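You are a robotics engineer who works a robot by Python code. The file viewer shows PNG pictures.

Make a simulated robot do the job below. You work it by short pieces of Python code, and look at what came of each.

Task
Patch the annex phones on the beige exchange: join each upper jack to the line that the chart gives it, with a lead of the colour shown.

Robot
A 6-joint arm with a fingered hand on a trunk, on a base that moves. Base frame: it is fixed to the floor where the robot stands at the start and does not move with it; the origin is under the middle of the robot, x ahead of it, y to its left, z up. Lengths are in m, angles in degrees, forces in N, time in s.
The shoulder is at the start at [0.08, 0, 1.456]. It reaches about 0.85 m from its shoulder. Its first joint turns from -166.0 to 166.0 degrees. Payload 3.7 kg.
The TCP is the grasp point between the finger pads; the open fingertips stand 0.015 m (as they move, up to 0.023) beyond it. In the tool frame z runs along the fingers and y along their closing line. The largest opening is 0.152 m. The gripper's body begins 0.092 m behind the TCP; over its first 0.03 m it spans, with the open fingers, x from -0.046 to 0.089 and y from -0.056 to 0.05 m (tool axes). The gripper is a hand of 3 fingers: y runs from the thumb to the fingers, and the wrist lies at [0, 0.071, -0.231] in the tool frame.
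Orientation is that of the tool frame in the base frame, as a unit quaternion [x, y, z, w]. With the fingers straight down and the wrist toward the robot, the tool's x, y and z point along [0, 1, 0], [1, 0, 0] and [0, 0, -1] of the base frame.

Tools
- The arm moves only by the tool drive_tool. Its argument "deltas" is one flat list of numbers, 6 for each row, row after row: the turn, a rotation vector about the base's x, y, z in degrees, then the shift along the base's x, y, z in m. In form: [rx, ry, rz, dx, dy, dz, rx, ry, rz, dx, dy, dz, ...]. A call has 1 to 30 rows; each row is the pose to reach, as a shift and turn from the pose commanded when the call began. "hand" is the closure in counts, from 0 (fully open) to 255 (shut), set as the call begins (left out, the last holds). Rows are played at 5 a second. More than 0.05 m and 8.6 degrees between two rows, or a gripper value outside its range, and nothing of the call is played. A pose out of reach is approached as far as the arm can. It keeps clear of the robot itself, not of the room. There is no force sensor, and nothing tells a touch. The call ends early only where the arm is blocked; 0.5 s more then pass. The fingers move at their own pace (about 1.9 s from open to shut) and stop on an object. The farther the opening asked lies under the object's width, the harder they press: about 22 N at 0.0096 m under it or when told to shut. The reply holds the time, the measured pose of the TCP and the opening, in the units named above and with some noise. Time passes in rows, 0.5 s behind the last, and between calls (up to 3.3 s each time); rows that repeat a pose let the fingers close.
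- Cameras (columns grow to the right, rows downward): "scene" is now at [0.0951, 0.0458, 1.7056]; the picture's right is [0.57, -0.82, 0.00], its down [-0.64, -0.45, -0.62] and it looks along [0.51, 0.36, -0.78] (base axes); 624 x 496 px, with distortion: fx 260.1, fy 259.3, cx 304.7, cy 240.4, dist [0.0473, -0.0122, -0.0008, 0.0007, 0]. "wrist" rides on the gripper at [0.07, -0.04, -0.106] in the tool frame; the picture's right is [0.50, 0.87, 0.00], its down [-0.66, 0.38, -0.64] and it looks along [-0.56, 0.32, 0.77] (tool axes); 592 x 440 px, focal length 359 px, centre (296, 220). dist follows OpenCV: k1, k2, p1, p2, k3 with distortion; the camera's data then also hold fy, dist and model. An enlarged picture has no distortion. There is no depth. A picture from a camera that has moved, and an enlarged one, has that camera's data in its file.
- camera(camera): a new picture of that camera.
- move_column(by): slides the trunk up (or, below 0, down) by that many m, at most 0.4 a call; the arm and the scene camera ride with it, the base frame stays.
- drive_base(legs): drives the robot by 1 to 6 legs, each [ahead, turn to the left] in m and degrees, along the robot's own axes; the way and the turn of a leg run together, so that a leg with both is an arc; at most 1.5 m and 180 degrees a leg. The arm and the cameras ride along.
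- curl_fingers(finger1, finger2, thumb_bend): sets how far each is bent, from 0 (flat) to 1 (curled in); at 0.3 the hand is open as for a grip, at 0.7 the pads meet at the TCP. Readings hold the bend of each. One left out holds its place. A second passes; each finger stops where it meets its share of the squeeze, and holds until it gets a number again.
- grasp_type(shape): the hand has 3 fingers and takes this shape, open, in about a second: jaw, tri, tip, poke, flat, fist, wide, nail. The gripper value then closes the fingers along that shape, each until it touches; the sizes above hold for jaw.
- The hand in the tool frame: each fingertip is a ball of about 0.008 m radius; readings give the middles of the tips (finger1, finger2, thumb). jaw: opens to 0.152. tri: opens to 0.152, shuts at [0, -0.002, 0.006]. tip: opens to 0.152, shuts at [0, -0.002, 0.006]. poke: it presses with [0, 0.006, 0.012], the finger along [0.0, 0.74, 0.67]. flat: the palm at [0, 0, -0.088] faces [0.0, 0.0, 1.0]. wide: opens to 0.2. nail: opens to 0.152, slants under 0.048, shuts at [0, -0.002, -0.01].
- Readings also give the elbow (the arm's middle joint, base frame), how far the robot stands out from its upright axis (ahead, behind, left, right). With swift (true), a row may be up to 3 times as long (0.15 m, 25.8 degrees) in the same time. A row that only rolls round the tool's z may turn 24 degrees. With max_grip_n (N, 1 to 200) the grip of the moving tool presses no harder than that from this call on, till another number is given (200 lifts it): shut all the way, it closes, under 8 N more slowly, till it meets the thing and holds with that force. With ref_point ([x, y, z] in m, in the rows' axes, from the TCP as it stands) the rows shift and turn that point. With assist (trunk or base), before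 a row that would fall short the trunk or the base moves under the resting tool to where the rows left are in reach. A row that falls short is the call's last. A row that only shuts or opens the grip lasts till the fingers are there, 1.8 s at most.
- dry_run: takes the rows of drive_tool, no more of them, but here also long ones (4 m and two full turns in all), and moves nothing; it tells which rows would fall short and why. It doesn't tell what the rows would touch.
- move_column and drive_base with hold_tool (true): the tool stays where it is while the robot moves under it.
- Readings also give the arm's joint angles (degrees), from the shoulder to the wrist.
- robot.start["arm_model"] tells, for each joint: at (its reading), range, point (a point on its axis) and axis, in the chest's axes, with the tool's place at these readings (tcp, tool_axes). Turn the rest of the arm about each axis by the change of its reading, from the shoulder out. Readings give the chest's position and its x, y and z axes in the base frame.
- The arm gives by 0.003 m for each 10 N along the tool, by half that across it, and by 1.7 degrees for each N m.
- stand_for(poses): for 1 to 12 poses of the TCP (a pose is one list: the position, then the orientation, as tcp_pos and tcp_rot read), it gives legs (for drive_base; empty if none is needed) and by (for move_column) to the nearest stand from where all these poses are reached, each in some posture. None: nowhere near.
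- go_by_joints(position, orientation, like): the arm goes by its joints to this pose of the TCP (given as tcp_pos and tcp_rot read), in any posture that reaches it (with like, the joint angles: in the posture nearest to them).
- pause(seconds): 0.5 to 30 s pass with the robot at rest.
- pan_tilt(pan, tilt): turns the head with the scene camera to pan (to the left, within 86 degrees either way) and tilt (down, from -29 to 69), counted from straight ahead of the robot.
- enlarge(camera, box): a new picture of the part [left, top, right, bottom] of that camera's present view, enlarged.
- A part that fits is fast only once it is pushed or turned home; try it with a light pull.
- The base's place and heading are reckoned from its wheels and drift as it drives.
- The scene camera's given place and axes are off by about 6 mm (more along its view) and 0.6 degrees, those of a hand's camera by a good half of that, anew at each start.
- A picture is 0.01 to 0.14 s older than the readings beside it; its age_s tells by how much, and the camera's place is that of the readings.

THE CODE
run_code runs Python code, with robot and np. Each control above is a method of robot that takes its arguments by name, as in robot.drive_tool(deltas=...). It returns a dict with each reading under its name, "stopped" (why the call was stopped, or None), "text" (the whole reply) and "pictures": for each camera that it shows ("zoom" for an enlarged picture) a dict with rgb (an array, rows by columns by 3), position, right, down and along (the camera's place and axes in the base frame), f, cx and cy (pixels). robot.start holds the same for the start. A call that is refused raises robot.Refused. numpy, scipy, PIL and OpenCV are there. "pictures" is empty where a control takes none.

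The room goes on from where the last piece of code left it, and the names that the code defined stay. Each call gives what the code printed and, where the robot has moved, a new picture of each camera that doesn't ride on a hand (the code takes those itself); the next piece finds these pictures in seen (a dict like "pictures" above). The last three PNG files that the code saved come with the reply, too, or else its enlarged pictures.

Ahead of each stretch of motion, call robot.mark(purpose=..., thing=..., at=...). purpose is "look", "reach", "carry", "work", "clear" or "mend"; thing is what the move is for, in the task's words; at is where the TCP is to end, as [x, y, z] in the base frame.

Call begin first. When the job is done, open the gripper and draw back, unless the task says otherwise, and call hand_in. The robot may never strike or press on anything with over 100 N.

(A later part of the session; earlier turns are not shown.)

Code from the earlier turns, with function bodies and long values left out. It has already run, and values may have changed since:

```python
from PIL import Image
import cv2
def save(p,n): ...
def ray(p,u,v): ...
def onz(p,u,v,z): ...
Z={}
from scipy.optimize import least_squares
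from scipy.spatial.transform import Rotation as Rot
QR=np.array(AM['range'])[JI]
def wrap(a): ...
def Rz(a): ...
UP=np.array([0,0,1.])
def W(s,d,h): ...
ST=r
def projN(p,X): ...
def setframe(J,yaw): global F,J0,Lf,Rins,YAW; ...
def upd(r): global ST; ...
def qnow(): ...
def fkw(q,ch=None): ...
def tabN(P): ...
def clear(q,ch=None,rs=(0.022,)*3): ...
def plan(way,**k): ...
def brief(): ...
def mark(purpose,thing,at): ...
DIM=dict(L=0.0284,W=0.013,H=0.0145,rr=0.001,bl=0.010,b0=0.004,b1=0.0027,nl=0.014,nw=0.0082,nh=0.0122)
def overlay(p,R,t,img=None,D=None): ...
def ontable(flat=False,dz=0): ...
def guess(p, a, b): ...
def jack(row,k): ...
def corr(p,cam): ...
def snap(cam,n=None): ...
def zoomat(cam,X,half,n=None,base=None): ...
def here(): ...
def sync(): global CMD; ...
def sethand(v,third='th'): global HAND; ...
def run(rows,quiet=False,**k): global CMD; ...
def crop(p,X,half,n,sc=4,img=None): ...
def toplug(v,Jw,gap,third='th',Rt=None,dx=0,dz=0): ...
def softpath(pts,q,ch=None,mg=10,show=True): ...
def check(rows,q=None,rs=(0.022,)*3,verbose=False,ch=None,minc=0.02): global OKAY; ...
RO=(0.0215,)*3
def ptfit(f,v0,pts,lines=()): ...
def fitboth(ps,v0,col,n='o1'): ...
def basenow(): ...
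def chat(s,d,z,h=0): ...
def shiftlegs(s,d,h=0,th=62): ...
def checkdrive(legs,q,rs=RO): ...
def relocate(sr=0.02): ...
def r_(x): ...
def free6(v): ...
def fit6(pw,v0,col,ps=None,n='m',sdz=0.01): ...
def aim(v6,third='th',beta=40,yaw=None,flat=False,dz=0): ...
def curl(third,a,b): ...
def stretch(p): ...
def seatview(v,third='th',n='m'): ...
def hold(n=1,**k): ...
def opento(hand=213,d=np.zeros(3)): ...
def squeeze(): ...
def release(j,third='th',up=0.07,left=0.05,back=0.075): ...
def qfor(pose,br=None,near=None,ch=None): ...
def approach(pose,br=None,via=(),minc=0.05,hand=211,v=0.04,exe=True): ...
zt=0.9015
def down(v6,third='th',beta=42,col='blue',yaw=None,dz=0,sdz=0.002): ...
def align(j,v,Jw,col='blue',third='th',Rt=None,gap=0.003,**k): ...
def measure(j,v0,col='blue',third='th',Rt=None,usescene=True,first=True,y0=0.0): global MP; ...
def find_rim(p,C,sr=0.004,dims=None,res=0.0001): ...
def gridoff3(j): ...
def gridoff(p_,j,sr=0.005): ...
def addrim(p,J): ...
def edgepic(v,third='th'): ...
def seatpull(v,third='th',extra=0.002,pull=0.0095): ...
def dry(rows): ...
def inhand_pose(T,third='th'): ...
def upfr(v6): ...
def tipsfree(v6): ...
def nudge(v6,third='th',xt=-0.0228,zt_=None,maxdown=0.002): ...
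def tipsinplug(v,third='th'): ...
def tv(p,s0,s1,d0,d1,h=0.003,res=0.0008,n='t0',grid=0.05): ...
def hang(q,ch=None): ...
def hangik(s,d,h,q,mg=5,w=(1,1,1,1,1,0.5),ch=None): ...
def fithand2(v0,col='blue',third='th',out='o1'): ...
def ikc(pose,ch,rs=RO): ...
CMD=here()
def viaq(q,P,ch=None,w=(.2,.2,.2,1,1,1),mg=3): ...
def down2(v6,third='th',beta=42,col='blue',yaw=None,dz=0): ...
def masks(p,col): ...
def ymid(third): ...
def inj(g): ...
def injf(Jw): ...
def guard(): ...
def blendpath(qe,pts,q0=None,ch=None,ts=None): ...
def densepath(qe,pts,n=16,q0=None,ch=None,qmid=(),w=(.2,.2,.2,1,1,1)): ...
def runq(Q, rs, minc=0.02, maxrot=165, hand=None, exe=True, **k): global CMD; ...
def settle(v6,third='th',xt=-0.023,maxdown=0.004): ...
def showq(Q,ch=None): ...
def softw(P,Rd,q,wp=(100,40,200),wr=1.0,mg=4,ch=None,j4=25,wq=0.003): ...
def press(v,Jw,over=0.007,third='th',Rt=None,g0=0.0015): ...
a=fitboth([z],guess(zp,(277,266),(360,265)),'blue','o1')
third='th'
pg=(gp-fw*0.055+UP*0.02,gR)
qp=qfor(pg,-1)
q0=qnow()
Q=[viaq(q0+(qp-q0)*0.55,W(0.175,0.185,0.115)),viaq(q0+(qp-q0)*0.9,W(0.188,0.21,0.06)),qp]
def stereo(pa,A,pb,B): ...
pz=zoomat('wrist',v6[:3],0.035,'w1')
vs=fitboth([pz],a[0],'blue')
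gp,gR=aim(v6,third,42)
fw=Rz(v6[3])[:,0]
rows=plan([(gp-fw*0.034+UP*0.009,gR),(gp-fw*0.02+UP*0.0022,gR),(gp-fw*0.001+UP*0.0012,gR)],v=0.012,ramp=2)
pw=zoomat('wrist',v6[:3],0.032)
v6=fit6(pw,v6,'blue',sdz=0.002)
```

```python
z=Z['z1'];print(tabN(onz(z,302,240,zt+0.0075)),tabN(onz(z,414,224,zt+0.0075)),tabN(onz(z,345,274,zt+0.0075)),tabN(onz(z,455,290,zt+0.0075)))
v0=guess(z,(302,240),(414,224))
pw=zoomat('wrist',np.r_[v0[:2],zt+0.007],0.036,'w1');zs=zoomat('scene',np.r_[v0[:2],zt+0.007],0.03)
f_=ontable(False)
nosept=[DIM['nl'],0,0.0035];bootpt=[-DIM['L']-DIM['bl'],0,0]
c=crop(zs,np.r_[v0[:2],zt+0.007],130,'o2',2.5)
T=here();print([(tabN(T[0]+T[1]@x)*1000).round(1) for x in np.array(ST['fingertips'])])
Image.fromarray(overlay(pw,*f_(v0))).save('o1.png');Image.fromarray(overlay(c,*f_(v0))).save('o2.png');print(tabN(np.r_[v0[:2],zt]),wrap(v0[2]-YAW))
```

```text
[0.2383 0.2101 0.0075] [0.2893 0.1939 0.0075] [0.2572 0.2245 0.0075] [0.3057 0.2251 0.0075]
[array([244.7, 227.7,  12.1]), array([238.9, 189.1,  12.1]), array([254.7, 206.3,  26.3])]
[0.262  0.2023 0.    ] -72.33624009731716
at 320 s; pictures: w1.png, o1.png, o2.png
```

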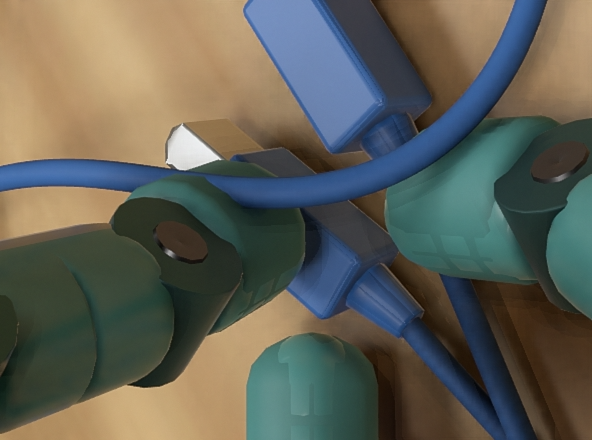

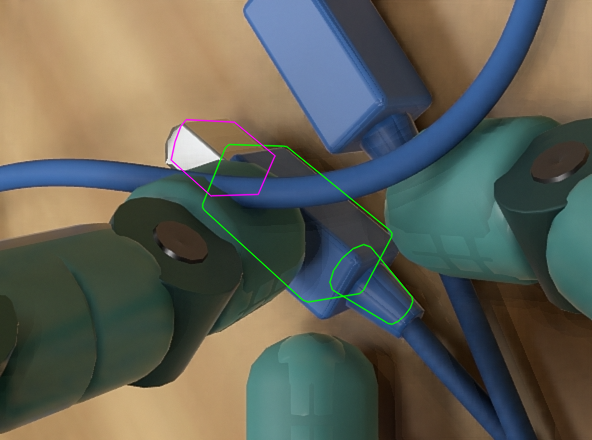

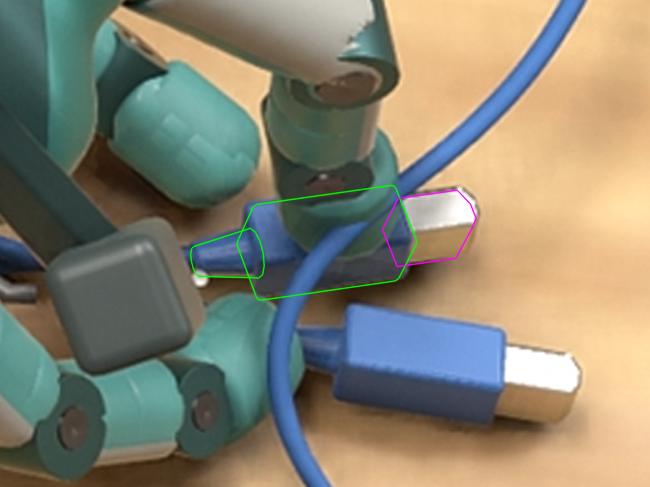

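```python
sync();fw=Rz(YAW-75)[:,0];lf=Rz(YAW-75)[:,1];Rn=Rz(4)@CMD[1];c0=CMD[0].copy()
mark('mend','blue lead for L6',c0+fw*0.009+lf*0.016-UP*0.002)
rows=[(c0+UP*0.004,CMD[1]),(c0+UP*0.007+lf*0.002+fw*0.002,CMD[1]),(c0+UP*0.007+lf*0.007+fw*0.006,Rz(2)@CMD[1]),(c0+UP*0.005+lf*0.011+fw*0.008,Rn),(c0+UP*0.002+lf*0.015+fw*0.009,Rn),(c0+UP*0.0+lf*0.017+fw*0.009,Rn)]
check(rows,rs=(0.02,0.02,0.01),minc=-0.002);assert OKAY and dry(rows);run(rows)
pw=zoomat('wrist',np.r_[v0[:2],zt+0.007]+lf*0.01,0.036,'w1');zs=zoomat('scene',np.r_[v0[:2],zt+0.007],0.03);c=crop(zs,np.r_[v0[:2],zt+0.007],150,'o2',2.2)
T=here();print([(tabN(T[0]+T[1]@x)*1000).round(1) for x in np.array(ST['fingertips'])])
```

```text
sync [0.1 2.  1.6] [ 0.15  0.16 -0.06]
OK [] rows 6 ikerr 0.0000 margin 26 (0, 4) maxstep 3 q_end [ -7.  28.  50. -89. -84. -78.] {'table': (0.003, 'tip', 5)}
t 321.3 stop None tcp(s,d,h) [249.3 190.1  23.7] err(s,d,h) [1.3 0.8 0.3] rot err [ 0.1  -0.19 -0.28] q [ -6.7  27.7  50.6 -88.9 -84.3 -78.3] chest z 1.4022 w 0.0131 r [21.8 21.8  9.6] bend [0.63, 0.63, 0.69]
[array([250.1, 210.4,  12.6]), array([241.8, 172.3,  12.8]), array([258.7, 188.4,  26.9])]
at 321 s; pictures: scene, w1.png, o2.png
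```

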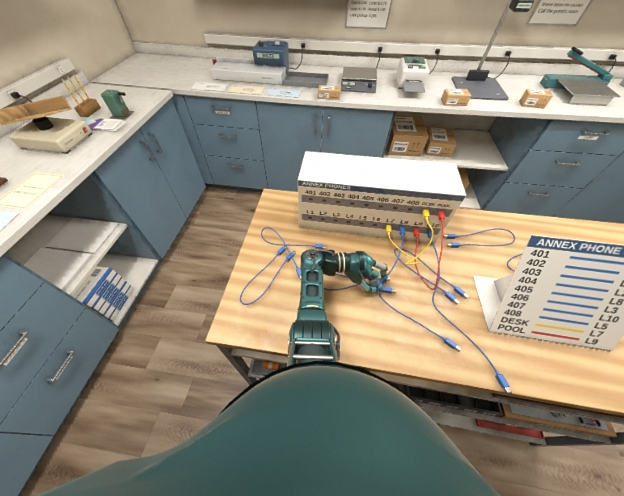

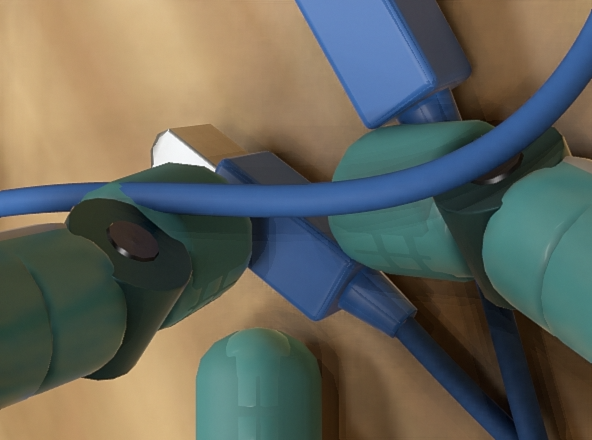

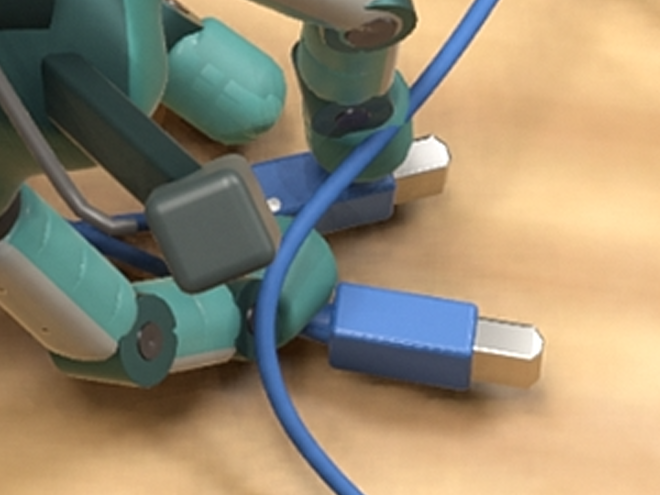

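```python
pw=Z['w1'];L_,W_,H_=DIM['L']-0.0003,DIM['W']/2-0.0003,DIM['H']/2-0.0003
def ptfit6(v0,pts,sdz=0.001):
    v0=np.array(v0,float)
    def res(v):
        R_,t_=free6(v);o=[]
        for p_,X,uv in pts: o+=list((projN(p_,t_+R_@np.array(X))-uv)/(p_['f']/((t_-p_['position'])@p_['along']))*1000/0.3)
        return np.r_[o,(v[2]-v0[2])/sdz,(v[4]-v0[4])/3,(v[5]-v0[5])/3]
    s=least_squares(res,v0,x_scale=[1e-3]*3+[2]*3);v=s.x;print('centre',(tabN(v[:3])*1000).round(1),'yaw %.1f pitch %.1f roll %.1f'%(wrap(v[3]-YAW),v[4],v[5]),(s.fun[:-3]*0.3).round(1));return v
v6=ptfit6(np.r_[W(0.26,0.192,0.0075),YAW-72,0,0],[(pw,[-L_,W_,H_],(317,320)),(pw,[-L_,-W_,H_],(358,267)),(pw,[0,-W_,H_],(221,162)),(pw,[0,-W_,-H_],(269,152)),(pw,[-DIM['L']-DIM['bl'],0,0],(405,322))])
tipsfree(v6);Image.fromarray(np.hstack([overlay(pw,*free6(v6)),overlay(c,*free6(v6))[:440]])).save('o1.png')
print(tabN(onz(c,310,322,zt+0.0075)),tabN(onz(c,165,268,zt+0.005)),tabN(onz(pw,492,305,zt+0.005)),tabN(onz(pw,420,110,zt+0.0075)))
```

```text
centre [258.3 190.4   6.5] yaw -72.6 pitch -12.1 roll -0.5 [-0.   0.2 -0.8 -0.6  0.3 -0.  -0.2 -0.1  0.6  0.6]
tips [[-25.9, -16.8, 8.7], [-22.5, 22.1, 8.6], [-8.5, 1.5, 19.8]] h [np.float64(12.6), np.float64(12.8), np.float64(26.9)]
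[0.2573 0.2207 0.0075] [0.2285 0.2112 0.005 ] [0.2299 0.2133 0.005 ] [0.2588 0.2209 0.0075]
at 321 s; pictures: o1.png
```

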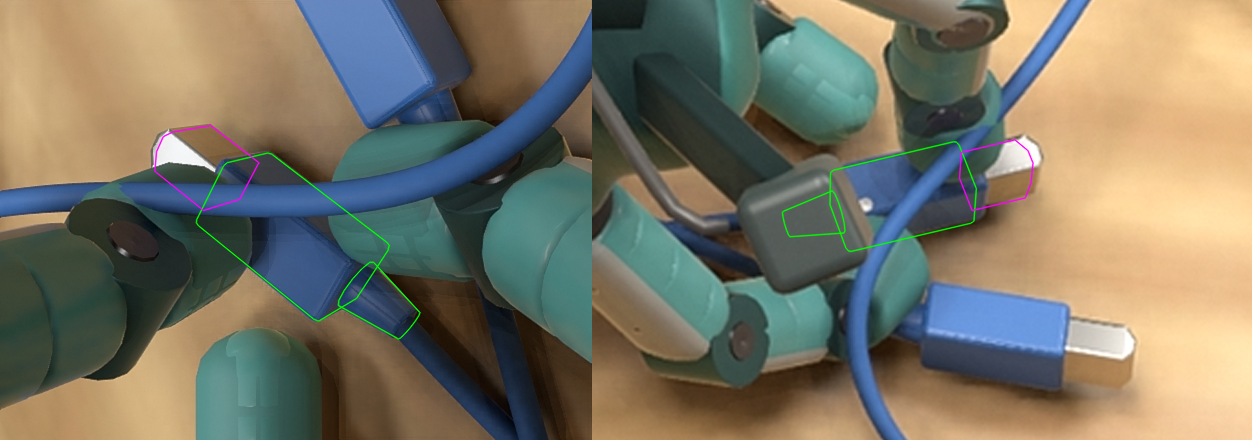

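```python
v6=ptfit6(np.r_[W(0.26,0.192,0.0075),YAW-72,0,0],[(pw,[-L_,W_,H_],(317,320)),(pw,[-L_,-W_,H_],(358,267)),(pw,[0,-W_,-H_],(269,152)),(pw,[-DIM['L']-DIM['bl'],0,0],(405,322)),(c,[0,-W_,H_],(393,176)),(c,[0,-W_,-H_],(393,215))])
tipsfree(v6)
T=here();R_,t_=upfr(v6);m_=np.array([R_.T@(T[0]+T[1]@x-t_) for x in np.array(ST['fingertips'])])[:2].mean(0)
dw=Rz(v6[3])@np.array([-0.0228-m_[0],0.0005,0])-UP*0.0047;print(dw)
mark('reach','blue lead for L6',CMD[0]+dw)
run(plan([(CMD[0]+dw,CMD[1])],v=0.004,ramp=1))
pw=zoomat('wrist',v6[:3],0.034,'w1');tipsfree(v6);Image.fromarray(overlay(stretch(pw),*free6(v6))).save('w1.png')
```

```text
centre [259.5 188.5   4.7] yaw -71.4 pitch -14.2 roll -4.1 [-0.2  0.1 -1.6 -0.5 -1.4 -0.1  0.2 -0.4 -1.4  1.3 -1.1  0.5]
tips [[-27.1, -18.6, 10.2], [-22.9, 20.1, 12.2], [-8.9, -1.3, 21.7]] h [np.float64(12.6), np.float64(12.8), np.float64(26.9)]
[ 0.0015 -0.0017 -0.0047]
t 322.5 stop None tcp(s,d,h) [251.4 187.6  19.2] err(s,d,h) [ 1.5 -0.6  0.5] rot err [ 0.21 -0.22 -0.37] q [ -6.4  28.7  47.8 -89.1 -84.  -76.5] chest z 1.4022 w 0.0128 r [21.1 21.2  9.6] bend [0.63, 0.63, 0.69]
tips [[-25.8, -13.6, 4.2], [-22.4, 22.1, 5.5], [-6.6, 2.1, 16.0]] h [np.float64(6.8), np.float64(6.3), np.float64(21.8)]
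at 323 s; pictures: scene, w1.png
```

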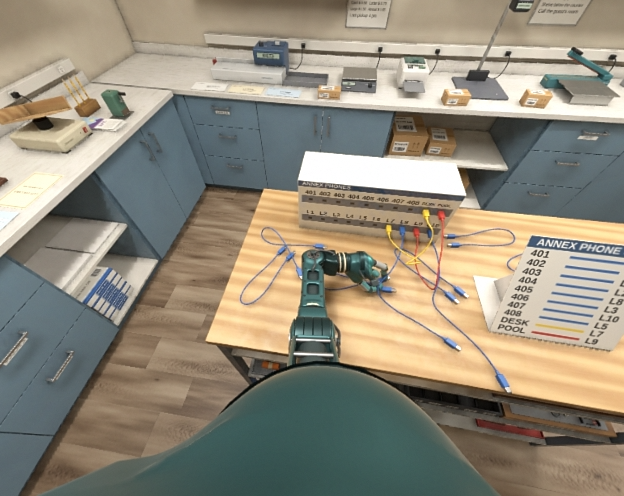

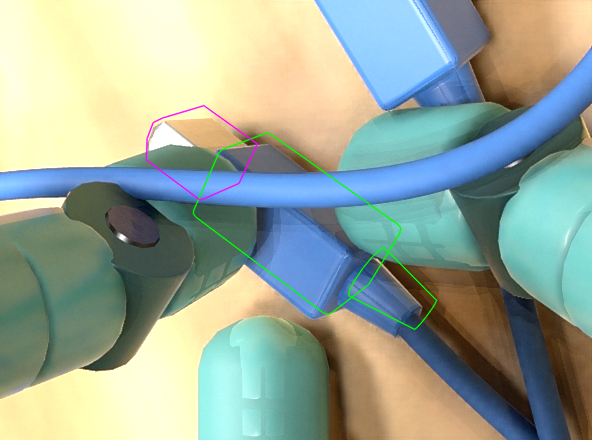

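```python
squeeze()
vh=fithand2(np.array([0.001,ymid(third),0,-2,0,0]),'blue',third);pw=snap('wrist','w0')
```

```text
t 324.6 stop None tcp(s,d,h) [252.  187.5  20.9] err(s,d,h) [ 2.1 -0.7  2.2] rot err [-0.1  -0.49 -0.28] q [ -6.3  28.7  47.7 -89.5 -84.1 -76.3] chest z 1.4022 w 0.0042 r [13.9 12.7  1.7] bend [0.67, 0.68, 0.7]
[[0.0121, 0.0068, 0.0052], [-0.0114, 0.0057, 0.0067], [-0.0002, -0.0017, 0.0044]]
in hand [ 1.5 -0.1 -1.7] [-1.5  6.3  8.1] rms 0.44
tips in plug frame [[-23.8, -11.6, 8.0], [-19.3, 11.3, 4.5], [-17.4, 0.9, 13.2]]
at 325 s; pictures: scene, o1.png, w0.png
```

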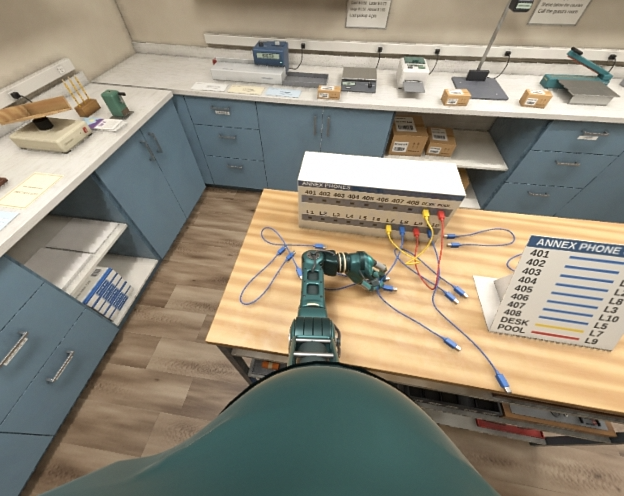

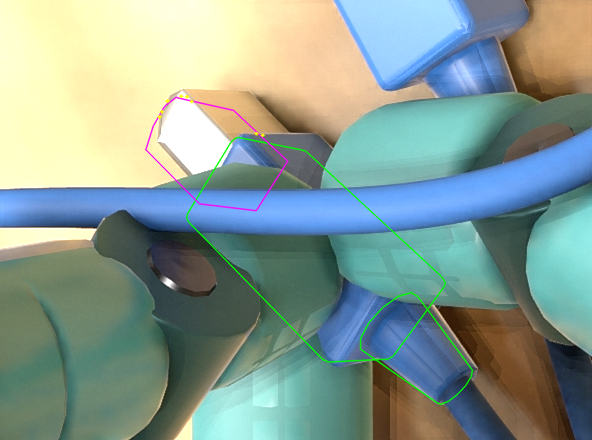

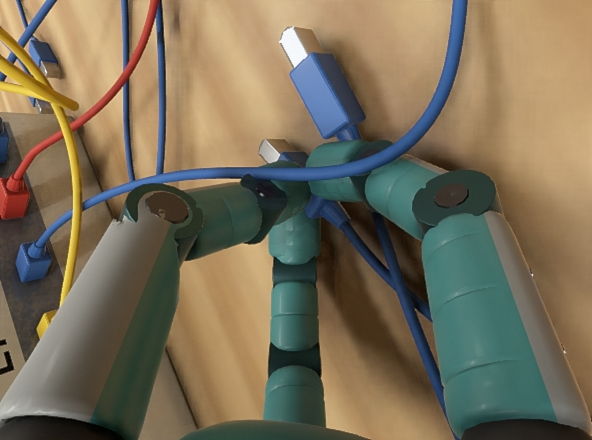

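```python
RS=(0.014,0.013,0.001);vh=np.array([0.0015,-0.0003,-0.0005,-3,2,0]);sethand(vh,third);sync()
T=here();P_=tabN(T[0]+T[1]@HAND[0]);print(P_)
Q=softpath([(P_[0]-0.025,P_[1]+0.007,0.012,-72,0,0),(P_[0]-0.065,P_[1]+0.015,0.02,-72,0,0),(0.17,0.205,0.09,-70,0,-3),(0.16,0.2,0.25,-65,0,-10),(0.17,0.2,0.42,-60,0,-20),(0.19,0.21,0.53,-60,0,-25)],qnow(),mg=5)
mark('carry','blue lead to L6',toplug(vh,jack(0,6),0.009)[0])
runq(Q,RS,minc=0.0,v=0.032)
z=zoomat('scene',W(0.2,0.24,0.05),0.2,'z0');vh=fithand2(vh,'blue',third)
```

```text
sync [ 2.6 -0.6  1. ] [-0.16 -0.5  -0.38]
[0.2738 0.1825 0.0066]
[249. 190.  12.] q [ -9.  24.  58. -88. -83. -82.] dev 0 wrist [0.02 0.25 0.13]
[209. 198.  20.] q [-15.  23.  61. -87. -89. -84.] dev 0 wrist [-0.02  0.26  0.14]
[170. 205.  90.] q [-21.  21.  76. -91. -93. -98.] dev 0 wrist [-0.06  0.28  0.2 ]
[160. 200. 250.] q [ -24.   24.  100.  -97.  -87. -124.] dev 1 wrist [-0.08  0.3   0.32]
[170. 200. 420.] q [ -24.   34.  116.  -96.  -73. -148.] dev 1 wrist [-0.06  0.32  0.45]
[190. 210. 530.] q [ -22.   46.  121.  -90.  -67. -165.] dev 1 wrist [-0.05  0.33  0.54]
OK [] rows 21 ikerr 0.0000 margin 7 (20, 5) maxstep 7 q_end [ -22.   46.  121.  -90.  -67. -165.] {'table': (0.002, 'tip', 0)}
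t 329.3 stop None tcp(s,d,h) [167.7 219.9 534.2] err(s,d,h) [-0.1 -2.4  1.1] rot err [0.2  0.32 0.03] q [ -21.4   46.7  120.8  -89.1  -67.3 -165.4] chest z 1.4021 w 0.0041 r [13.9 12.7  2.4] bend [0.67, 0.68, 0.72]
sync [-1.5 -1.6  0.6] [0.23 0.28 0.08]
in hand [ 1.2  1.5 -5.8] [-0.2  0.5  0.5] rms 0.23
tips in plug frame [[-22.4, -13.6, 10.5], [-20.3, 9.9, 10.2], [-22.7, -1.7, 16.5]]
at 330 s; pictures: scene, z0.png, o1.png
```

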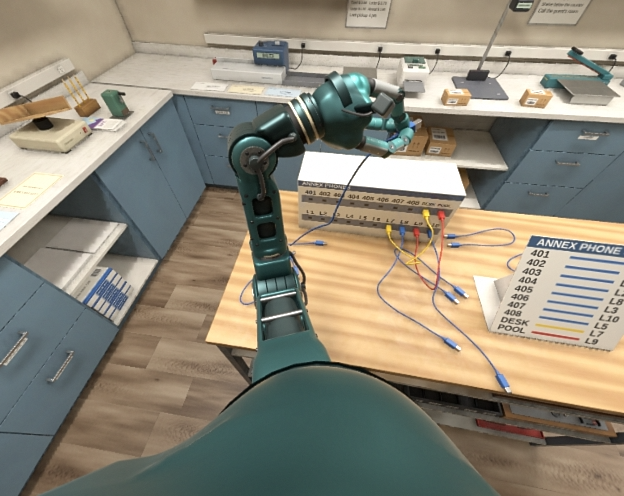

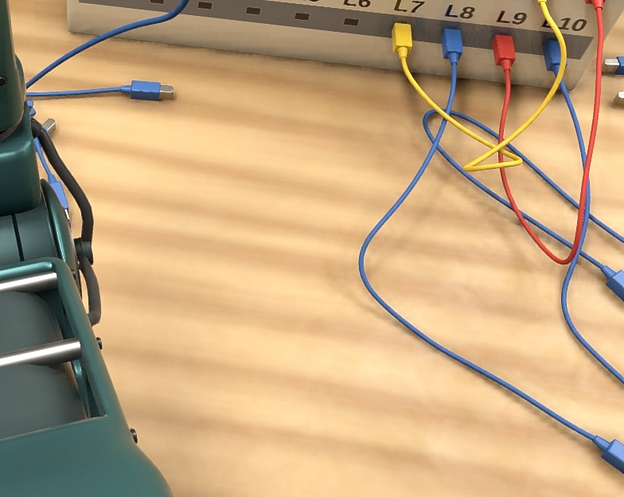

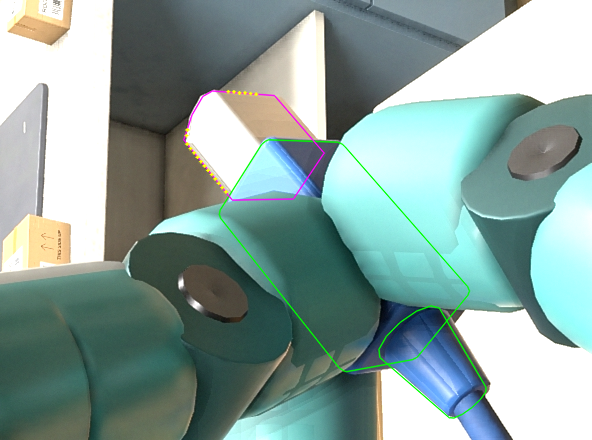

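```python
z=zoomat('scene',W(0.05,0.2,0.1),0.26,'z0');pw=snap('wrist','w0')
T=here();f_=inhand_pose(T,third);R_,t_=f_(vh);ps=zoomat('scene',t_-R_[:,0]*0.01,0.03);save(dict(rgb=overlay(ps,R_,t_)),'o2.png');brief()
```

```text
t 329.3 stop None tcp(s,d,h) [167.7 219.9 534.2] err(s,d,h) [ 1.4 -0.9  0.5] rot err [-0.03  0.04 -0.05] q [ -21.4   46.7  120.8  -89.1  -67.3 -165.4] chest z 1.4021 w 0.0041 r [13.9 12.7  2.4] bend [0.67, 0.68, 0.72]
at 333 s; pictures: z0.png, w0.png, o2.png
```

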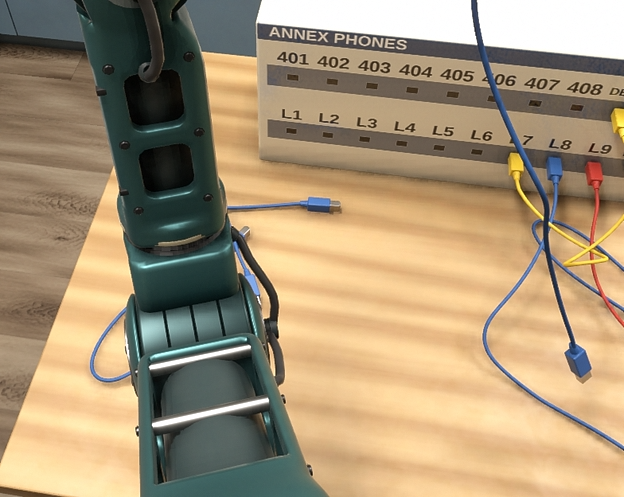

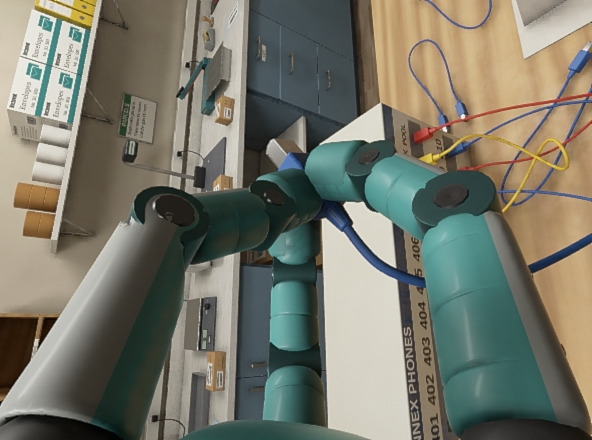

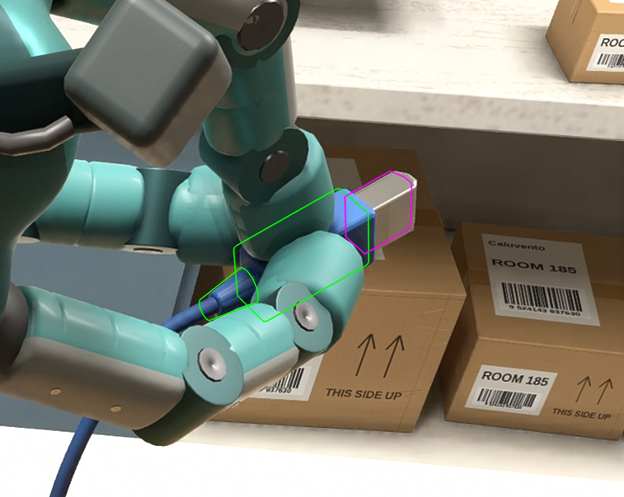

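```python
fr=[]
for i in range(7):
    r=upd(robot.pause(seconds=0.5));p_=snap('scene');fr.append((ST['time_s']-p_.get('age_s',0),p_))
ims=np.array([x[1]['rgb'] for x in fr]).astype(float);bg=np.median(ims,0)
out=bg.copy()
cols=[(255,0,0),(0,160,0),(0,0,255),(255,0,255),(0,0,0),(0,200,200),(255,128,0)]
for k,im in enumerate(ims):
    d=np.abs(im-bg).sum(2)>70;out[d]=cols[k];print(round(fr[k][0],2),cols[k])
Image.fromarray(out[130:380,250:480].astype('u1')).resize((690,750),Image.NEAREST).save('o1.png');brief()
```

```text
337.06 (255, 0, 0)
337.56 (0, 160, 0)
338.08 (0, 0, 255)
338.65 (255, 0, 255)
339.16 (0, 0, 0)
339.76 (0, 200, 200)
340.28 (255, 128, 0)
t 340.3 stop None tcp(s,d,h) [167.4 219.7 533.9] err(s,d,h) [ 1.1 -1.   0.2] rot err [-0.16 -0.08 -0.13] q [ -21.4   46.6  120.8  -89.2  -67.3 -165.3] chest z 1.4022 w 0.004 r [13.9 12.5  2.4] bend [0.67, 0.68, 0.72]
at 340 s; pictures: scene, o1.png
```

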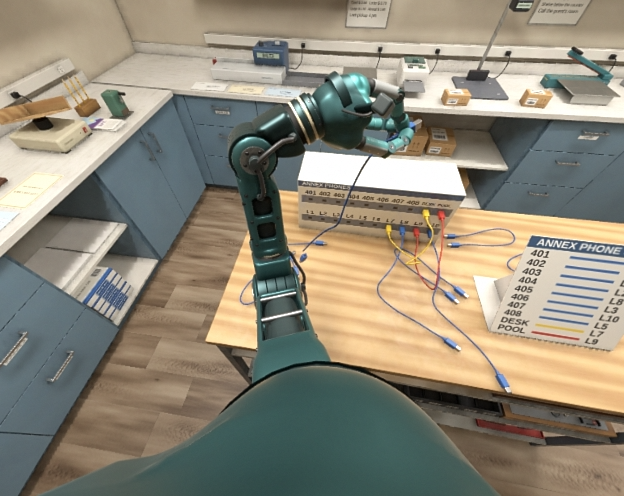

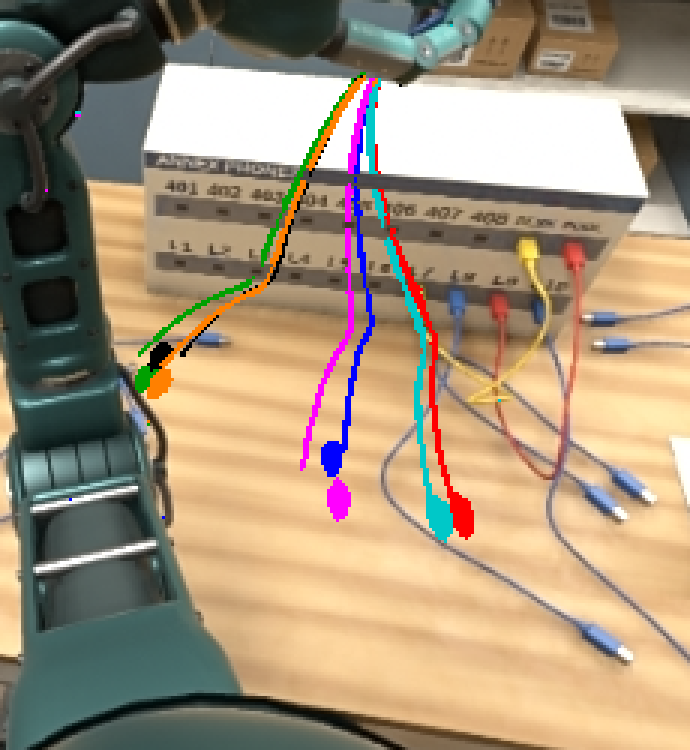

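```python
def blob(p_):
    d=(np.abs(p_['rgb'].astype(float)-bg).sum(2)>70).astype('u1');d[:230]=0;d[:,:285]=0
    o=cv2.morphologyEx(d,cv2.MORPH_OPEN,np.ones((4,4),'u1'));n,lab,st,cen=cv2.connectedComponentsWithStats(o)
    return None if n<2 else cen[1+st[1:,4].argmax()]
obs=[(t,blob(p_),p_) for t,p_ in fr];obs=[(t,tabN(onz(p_,*b,zt+0.075))[:2]) for t,b,p_ in obs if b is not None]
def fitswing(obs,T0_):
    t=np.array([o[0] for o in obs]);X=np.array([o[1] for o in obs]);best=None
    for Tp in T0_:
        A=np.c_[np.ones(len(t)),np.cos(2*np.pi*t/Tp),np.sin(2*np.pi*t/Tp)];c_,*_=np.linalg.lstsq(A,X,rcond=None);e=np.sqrt(np.mean((A@c_-X)**2))
        if best is None or e<best[0]: best=(e,Tp,c_)
    return best
e,Tp,c_=fitswing(obs,np.arange(0.85,1.6,0.002));print(e,Tp,c_.round(3),[(round(t,2),x.round(3)) for t,x in obs])
vh=np.array([0.0008,0.0003,-0.0043,0,0.5,0.5]);sethand(vh,third);sync();q0=qnow();h0=tabN(hang(q0));print(h0)
U,S,Vt=np.linalg.svd(c_[1:]);u=Vt[0]*np.sign(Vt[0][0]);print(u,S)
q1=hangik(h0[0]+0.17*u[0],h0[1]+0.17*u[1],h0[2],q0,w=(0.3,0.3,0.3,1,1,1))
q2=hangik(0.305,0.38,0.03,q1,w=(0.3,0.3,0.3,1,1,1))
rows=[fkw(q0+(q1-q0)*t)[:2] for t in (0.25,0.5,0.75,1)];check(rows,rs=RS)
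print([(round(np.linalg.norm(b[0]-a[0]),3),round(np.degrees(Rot.from_matrix(b[1]@a[1].T).magnitude()),1)) for a,b in zip([CMD]+rows,rows)],dry(rows))
```

```text
0.006566792616373403 0.9 [[ 0.126  0.23 ]
 [-0.165 -0.07 ]
 [ 0.039  0.042]] [(337.06, array([0.303, 0.29 ])), (337.56, array([-0.009,  0.183])), (338.08, array([0.185, 0.248])), (338.65, array([0.192, 0.293])), (339.16, array([0.002, 0.153])), (339.76, array([0.283, 0.294])), (340.28, array([0.006, 0.189]))]
sync [-0.1 -0.  -0.2] [-0.03 -0.02 -0.  ]
[0.1272 0.2417 0.0416]
[0.9056 0.4241] [0.1872 0.0226]
q [  -0.   45.  128.  -90.  -67. -166.] hang [0.281 0.314 0.042] plug [0.353 0.309 0.528] yaw -86 pitch -22 elbow [0.09 0.41 0.28] wrist [0.09 0.34 0.54]
q [   4.   40.  139.  -91.  -68. -166.] hang [0.305 0.38  0.03 ] plug [0.377 0.386 0.516] yaw -94 pitch -22 elbow [0.11 0.43 0.26] wrist [0.11 0.39 0.52]
OK [] rows 4 ikerr 0.0000 margin 6 (3, 5) maxstep 5 q_end [  -0.   45.  128.  -90.  -67. -166.] {}
[(np.float64(0.049), np.float64(5.7)), (np.float64(0.046), np.float64(5.6)), (np.float64(0.046), np.float64(5.6)), (np.float64(0.045), np.float64(5.7))] True
at 344 s; pictures: scene
```

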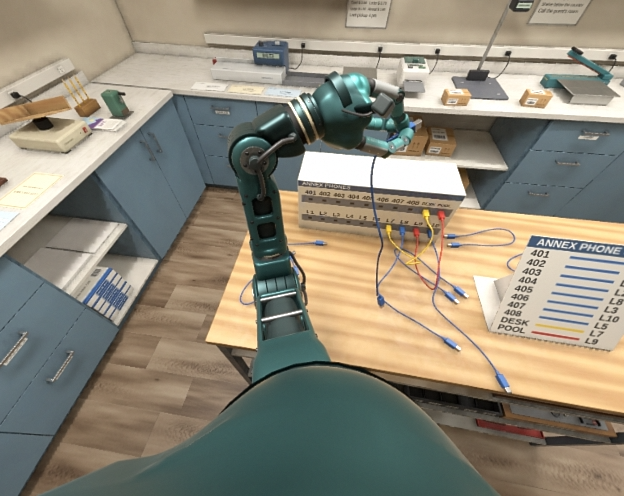

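```python
def sample(ds):
    o=[]
    for d_ in ds:
        if d_: upd(robot.pause(seconds=d_))
        p_=snap('scene');b=blob(p_)
        if b is not None: o.append((ST['time_s']-p_.get('age_s',0),tabN(onz(p_,*b,zt+0.075))[:2]))
    return o
obs2=sample([0.5,0.7,0.85,0.6,0.75]);print([(round(t,2),x.round(3)) for t,x in obs2])
for rng in (np.arange(0.85,1.0,0.001),np.arange(1.0,1.6,0.001)):
    e,Tp,c_=fitswing(obs+obs2,rng);print(round(e,4),round(Tp,3),c_.round(3))
    e,Tp,c_=fitswing(obs2,rng);print('   ',round(e,4),round(Tp,3),c_.round(3))
```

```text
[(347.57, array([0.19 , 0.255])), (348.38, array([0.047, 0.201])), (349.17, array([0.215, 0.293])), (349.86, array([0.038, 0.181])), (350.68, array([0.184, 0.293]))]
0.0525 0.894 [[ 0.149  0.244]
 [ 0.133  0.054]
 [-0.005 -0.009]]
    0.0621 0.907 [[ 0.141  0.248]
 [-0.018 -0.01 ]
 [ 0.024  0.005]]
0.0225 1.342 [[0.136 0.237]
 [0.087 0.022]
 [0.1   0.061]]
    0.0028 1.369 [[0.128 0.24 ]
 [0.089 0.046]
 [0.01  0.033]]
at 351 s; pictures: scene
```

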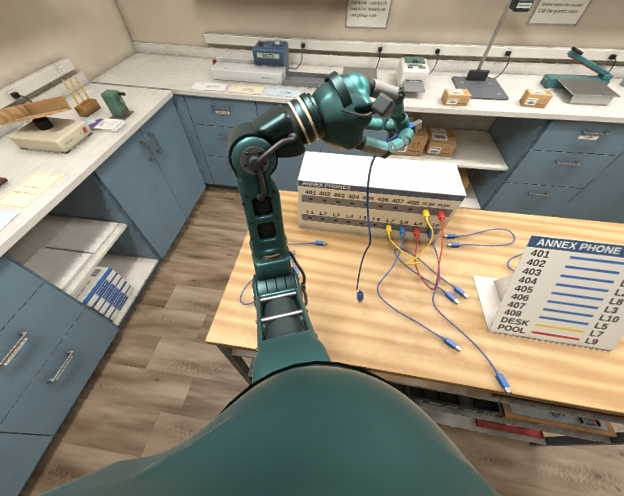

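```python
o3=sample([0.5,0.85]);allo=obs2[-3:]+o3
e,Tp,c_=fitswing(allo,np.arange(1.31,1.385,0.002));print(e,Tp,c_.round(3))
a_u,b_u=c_[1]@u,c_[2]@u;ph=np.arctan2(b_u,a_u)/(2*np.pi)*Tp
tn=ST['time_s'];wait=(ph-(tn+0.06+0.66))%Tp
if wait<0.5: wait+=Tp
upd(robot.pause(seconds=float(wait)));print('amp',np.hypot(a_u,b_u),'start',ST['time_s'],(ST['time_s']+0.66-ph)%Tp)
run(rows,quiet=True)
rows2=[fkw(q1+(q2-q1)*t)[:2] for t in np.linspace(0,1,8)[1:]];check(rows2,rs=RS);assert OKAY;run(rows2)
z=zoomat('scene',W(0.3,0.33,0.03),0.16,'z0')
```

```text
0.007768164498697441 1.3840000000000001 [[ 0.127  0.239]
 [-0.021 -0.033]
 [ 0.074  0.046]]
amp 0.092348803695115 start 356.9 0.06198499114029277
OK [] rows 7 ikerr 0.0000 margin 6 (6, 5) maxstep 2 q_end [   4.   40.  139.  -91.  -68. -166.] {}
t 360.2 stop None tcp(s,d,h) [349.2 390.4 522. ] err(s,d,h) [-0.9  2.8 -1.5] rot err [-0.18  0.11  0.23] q [   4.3   39.6  140.   -90.7  -67.4 -166.4] chest z 1.4022 w 0.0017 r [11.3 11.6  5.9] bend [0.7, 0.69, 0.76]
at 360 s; pictures: scene, z0.png
```

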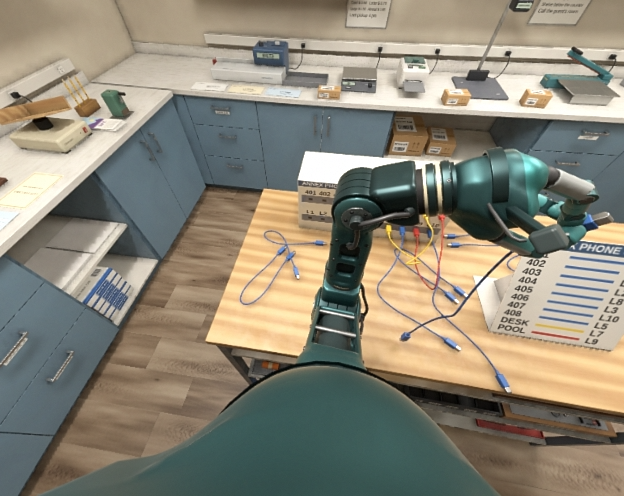

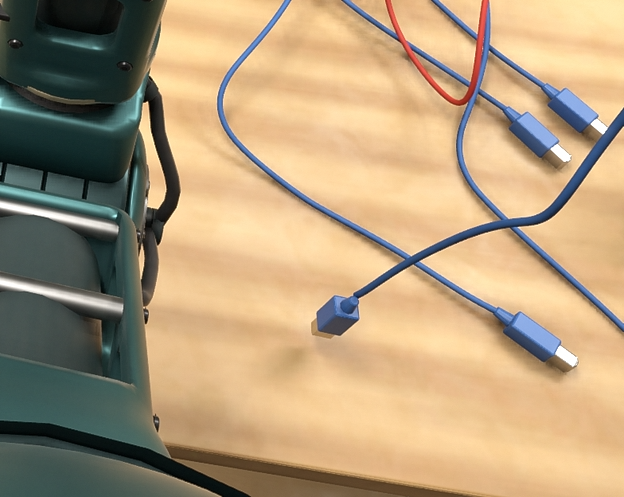

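```python
T=here();R_,t_=inhand_pose(T,third)(vh);save(zoomat('wrist',t_-R_[:,0]*0.01,0.03),'o2.png')
sync();wq=(0.3,0.3,0.3,1,1,1);Q2=[hangik(0.30,0.38,-0.005,qnow(),w=wq)]
qend=softpath([(0.195,0.10,0.045,-35,0,0)],np.array([0,20,70,-100,-40,-80.]),mg=5)[0]
for t,(s,d,h) in zip((0.15,0.35,0.55),((0.245,0.345,-0.06),(0.185,0.285,-0.14),(0.14,0.215,-0.23))):
    g=Q2[0]+(qend-Q2[0])*t;g[:3]=Q2[-1][:3];Q2.append(hangik(s,d,h,g,w=wq))
Q2+=softpath([(0.19,0.125,0.13,-42,0,-3)],Q2[-1],mg=5)+[qend]
mark('mend','blue lead for L6',fkw(qend)[0]);runq(Q2,RS,v=0.034)
z=zoomat('scene',W(0.2,0.24,0.02),0.22,'z0');T=here();R_,t_=inhand_pose(T,third)(vh);pw=zoomat('wrist',t_-R_[:,0]*0.01,0.034,'w1')
```

```text
sync [-0.2  1.5 -3.5] [-0.18  0.11  0.2 ]
q [   3.   34.  139.  -91.  -68. -166.] hang [ 0.3    0.38  -0.005] plug [0.372 0.381 0.481] yaw -91 pitch -22 elbow [0.1  0.45 0.24] wrist [0.1  0.39 0.49]
[195. 100.  45.] q [ -5.  13.  79. -88. -41. -93.] dev 1 wrist [0.05 0.3  0.15]
q [  -7.   21.  140.  -90.  -65. -156.] hang [ 0.245  0.345 -0.06 ] plug [0.314 0.326 0.428] yaw -75 pitch -24 elbow [0.07 0.52 0.19] wrist [0.06 0.4  0.43]
q [ -14.   11.  130.  -89.  -59. -141.] hang [ 0.185  0.285 -0.14 ] plug [0.243 0.243 0.347] yaw -54 pitch -23 elbow [0.07 0.58 0.17] wrist [0.02 0.39 0.35]
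q [ -15.   10.  112.  -89.  -53. -126.] hang [ 0.14   0.215 -0.23 ] plug [0.189 0.159 0.251] yaw -41 pitch -18 elbow [0.06 0.58 0.17] wrist [0.   0.35 0.28]
[190. 125. 130.] q [ -10.   13.   96.  -79.  -54. -112.] dev 0 wrist [0.02 0.31 0.23]
OK [] rows 20 ikerr 0.0000 margin 6 (1, 5) maxstep 7 q_end [ -5.  13.  79. -88. -41. -93.] {'table': (0.044, 'tip', 19)}
t 366.8 stop None tcp(s,d,h) [184.4 117.5  63.2] err(s,d,h) [ 1.7 -0.3  1.1] rot err [-0.04  0.21 -0.21] q [ -5.4  13.2  79.8 -87.7 -41.4 -94.2] chest z 1.4022 w 0.0004 r [ 9.5 10.1  6.1] bend [0.7, 0.7, 0.72]
sync [ 0.8 -1.9  1.2] [ 0.05  0.16 -0.29]
at 367 s; pictures: scene, o2.png, z0.png, w1.png
```

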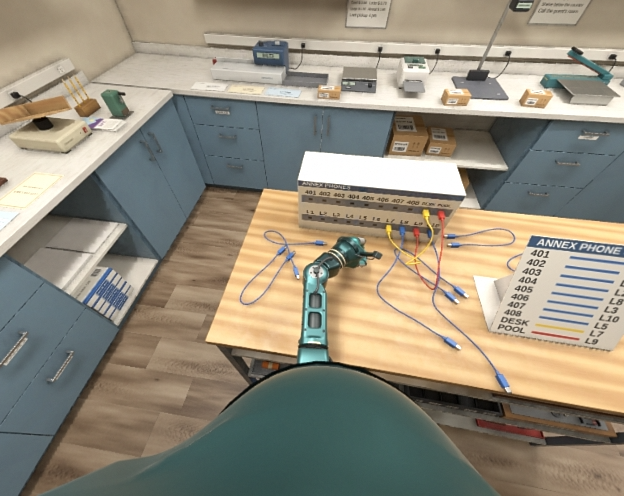

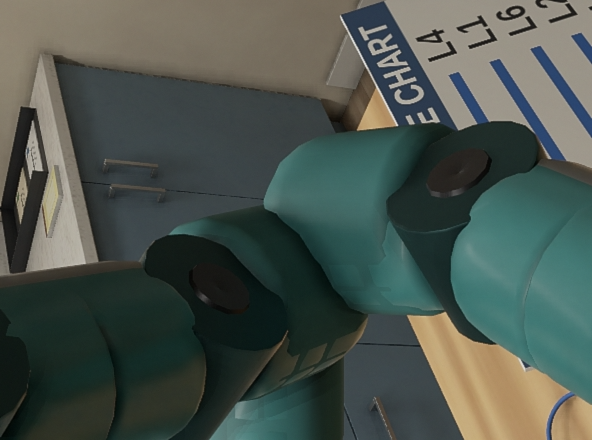

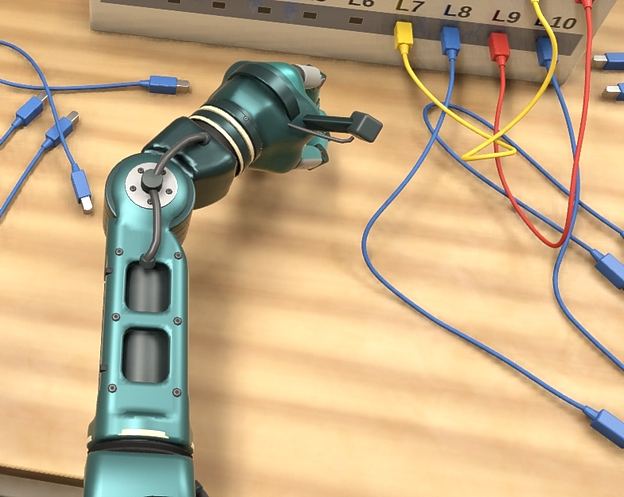

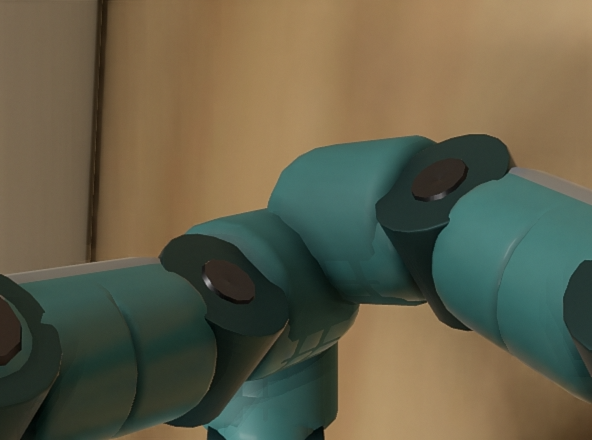

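```python
mark('look','dropped blue lead',CMD[0])
upd(robot.pan_tilt(pan=-48,tilt=69));p_=snap('scene','s0');z=zoomat('scene',W(0.38,0.52,-0.9),0.45,'z0')
```

```text
at 368 s; pictures: scene, s0.png, z0.png
```

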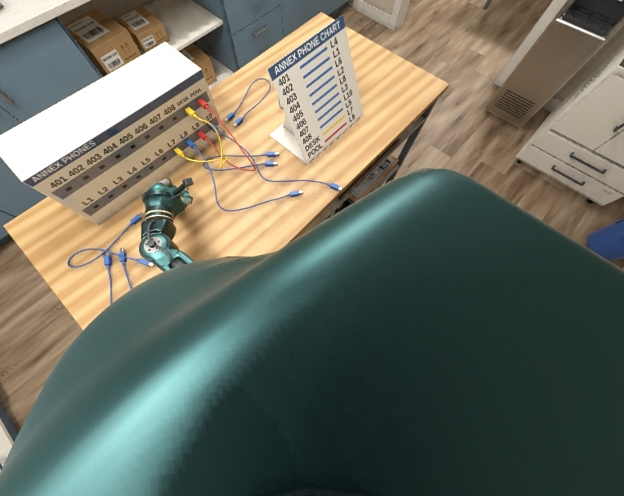

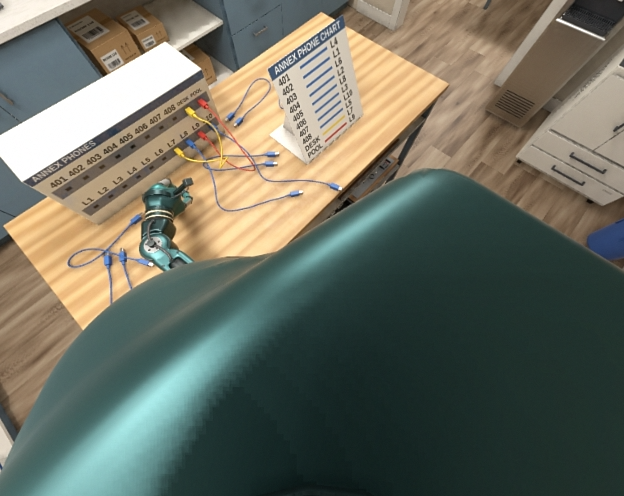

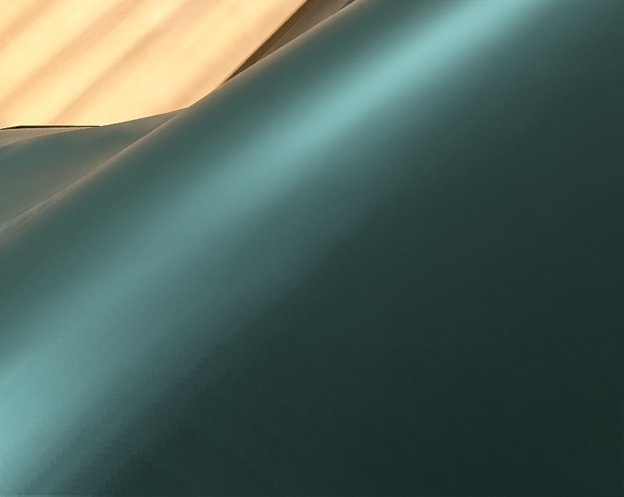

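```python
CAMP=np.array([0.07,-0.04,-0.106])
def lookik(Pc,target,q,dt=(-0.42,0.24,0.875),ch=None,wp=10):
    dt=np.array(dt)/np.linalg.norm(dt);q0=np.array(q,float);lo,hi=QR[:,0]+6,QR[:,1]-6
    def res(x):
        p_,R_,_=fkw(x,ch);c=p_+R_@CAMP;v=target-c;v/=np.linalg.norm(v)
        return np.r_[(c-Pc)*wp,(R_@dt-v)*5,(x-q0)*0.003]
    x=least_squares(res,np.clip(q0,lo+.1,hi-.1),bounds=(lo,hi)).x;p_,R_,ps=fkw(x,ch);c=p_+R_@CAMP;v=(target-c)/np.linalg.norm(target-c)
    print(x.round(0),'cam',tabN(c).round(2),'tcp',tabN(p_).round(2),'off %.0f'%np.degrees(np.arccos(v@R_@dt)),{k:v for k,v in clear(x,ch,RO).items() if v[0]<0.15});return x
for g in ([40,10,110,-60,-60,-150],[40,10,110,-30,-70,-100],[50,10,110,0,-70,-170],[30,10,110,-80,-80,-160]):
    ql=lookik(W(0.40,0.53,0.14),W(0.33,0.50,-0.9),g)
```

```text
[  37.   -4.  112.  -47.  -78. -150.] cam [0.4  0.53 0.14] tcp [0.38 0.51 0.01] off 0 {'table': (0.017, 'fing')}
[  37.    5.  101.  -53.  -91. -139.] cam [0.4  0.53 0.14] tcp [0.38 0.51 0.01] off 0 {'table': (0.007, 'fing')}
[  41.  -12.  120.  -34.  -63. -166.] cam [0.4  0.53 0.14] tcp [0.38 0.52 0.01] off 0 {'table': (0.032, 'fing')}
[  36.    1.  106.  -51.  -85. -144.] cam [0.4  0.53 0.14] tcp [0.38 0.51 0.01] off 0 {'table': (0.012, 'fing')}
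at 368 s; pictures: none, as the robot has not moved
```

```python
ql=lookik(W(0.40,0.53,0.23),W(0.33,0.50,-0.9),[38,-5,118,-42,-72,-155])
Q=densepath(ql,[(0.21,0.17,0.15),(0.30,0.33,0.17)],n=10)
mark('look','dropped blue lead',fkw(ql)[0]);runq(Q,(0.055,0.055,0.055),minc=0.015,hand=90)
pw=snap('wrist','w0');save(stretch(pw),'w1.png')
```

```text
[  37.    1.  127.  -44.  -90. -166.] cam [0.4  0.53 0.23] tcp [0.38 0.51 0.1 ] off 0 {'table': (0.089, 'fing')}
OK [] rows 15 ikerr 0.0000 margin 6 (14, 5) maxstep 9 q_end [  37.    1.  127.  -44.  -90. -166.] {'table': (0.039, 'tip', 0), 'exch': (0.077, 'tip', 0), 'plugs': (0.078, 'tip', 0)}
t 371.9 stop None tcp(s,d,h) [380.1 512.9 101.1] err(s,d,h) [1.5 0.4 2.1] rot err [-0.07 -0.28  0.2 ] q [  37.3    0.8  128.1  -43.7  -90.5 -166.8] chest z 1.4022 w 0.0985 r [56.1 57.8 58.5] bend [0.44, 0.44, 0.45]
sync [-0.3  1.6  1.5] [-0.03 -0.26  0.15]
at 372 s; pictures: scene, w0.png, w1.png
```

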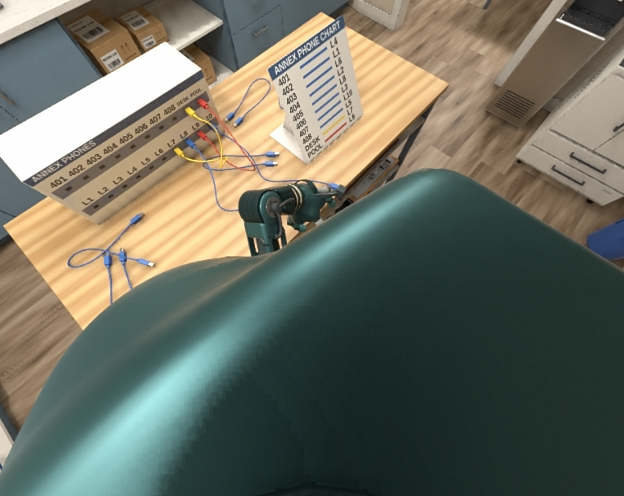

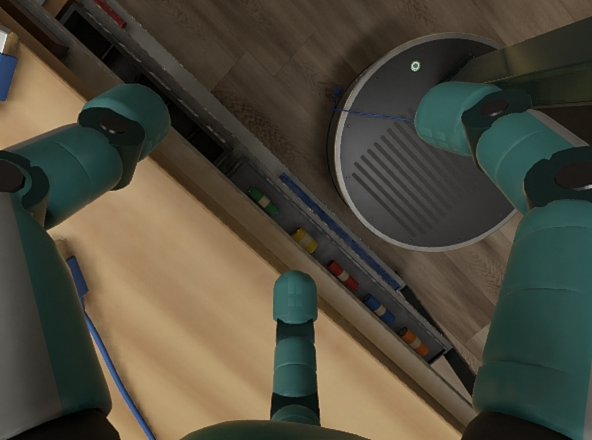

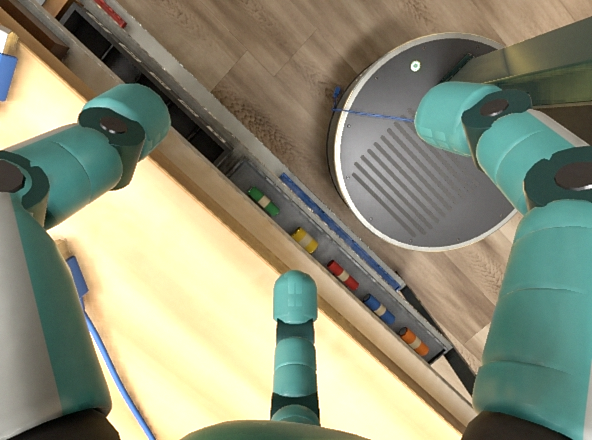

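```python
def zbox(cam,box,n=None):
    p_=corr(robot.enlarge(camera=cam,box=[int(b) for b in box])['pictures']['zoom'],cam)
    if n: Z[n]=p_;save(stretch(p_) if np.median(p_['rgb'])<90 else p_,n+'.png')
    return p_
run([CMD]*3,hand=0)
pw=snap('wrist');Z['w0']=pw;save(stretch(pw),'w0.png');zbox('wrist',(300,20,560,213),'z0');zbox('wrist',(305,70,405,144),'z1')
```

```text
t 373.4 stop None tcp(s,d,h) [380.5 512.6 101.1] err(s,d,h) [ 2.1 -1.6  0.6] rot err [0.05 0.11 0.01] q [  37.3    0.9  128.1  -43.6  -90.6 -166.9] chest z 1.4022 w 0.1519 r [84.6 84.3 83.5] bend [0.3, 0.3, 0.3]
at 373 s; pictures: scene, w0.png, z0.png, z1.png
```

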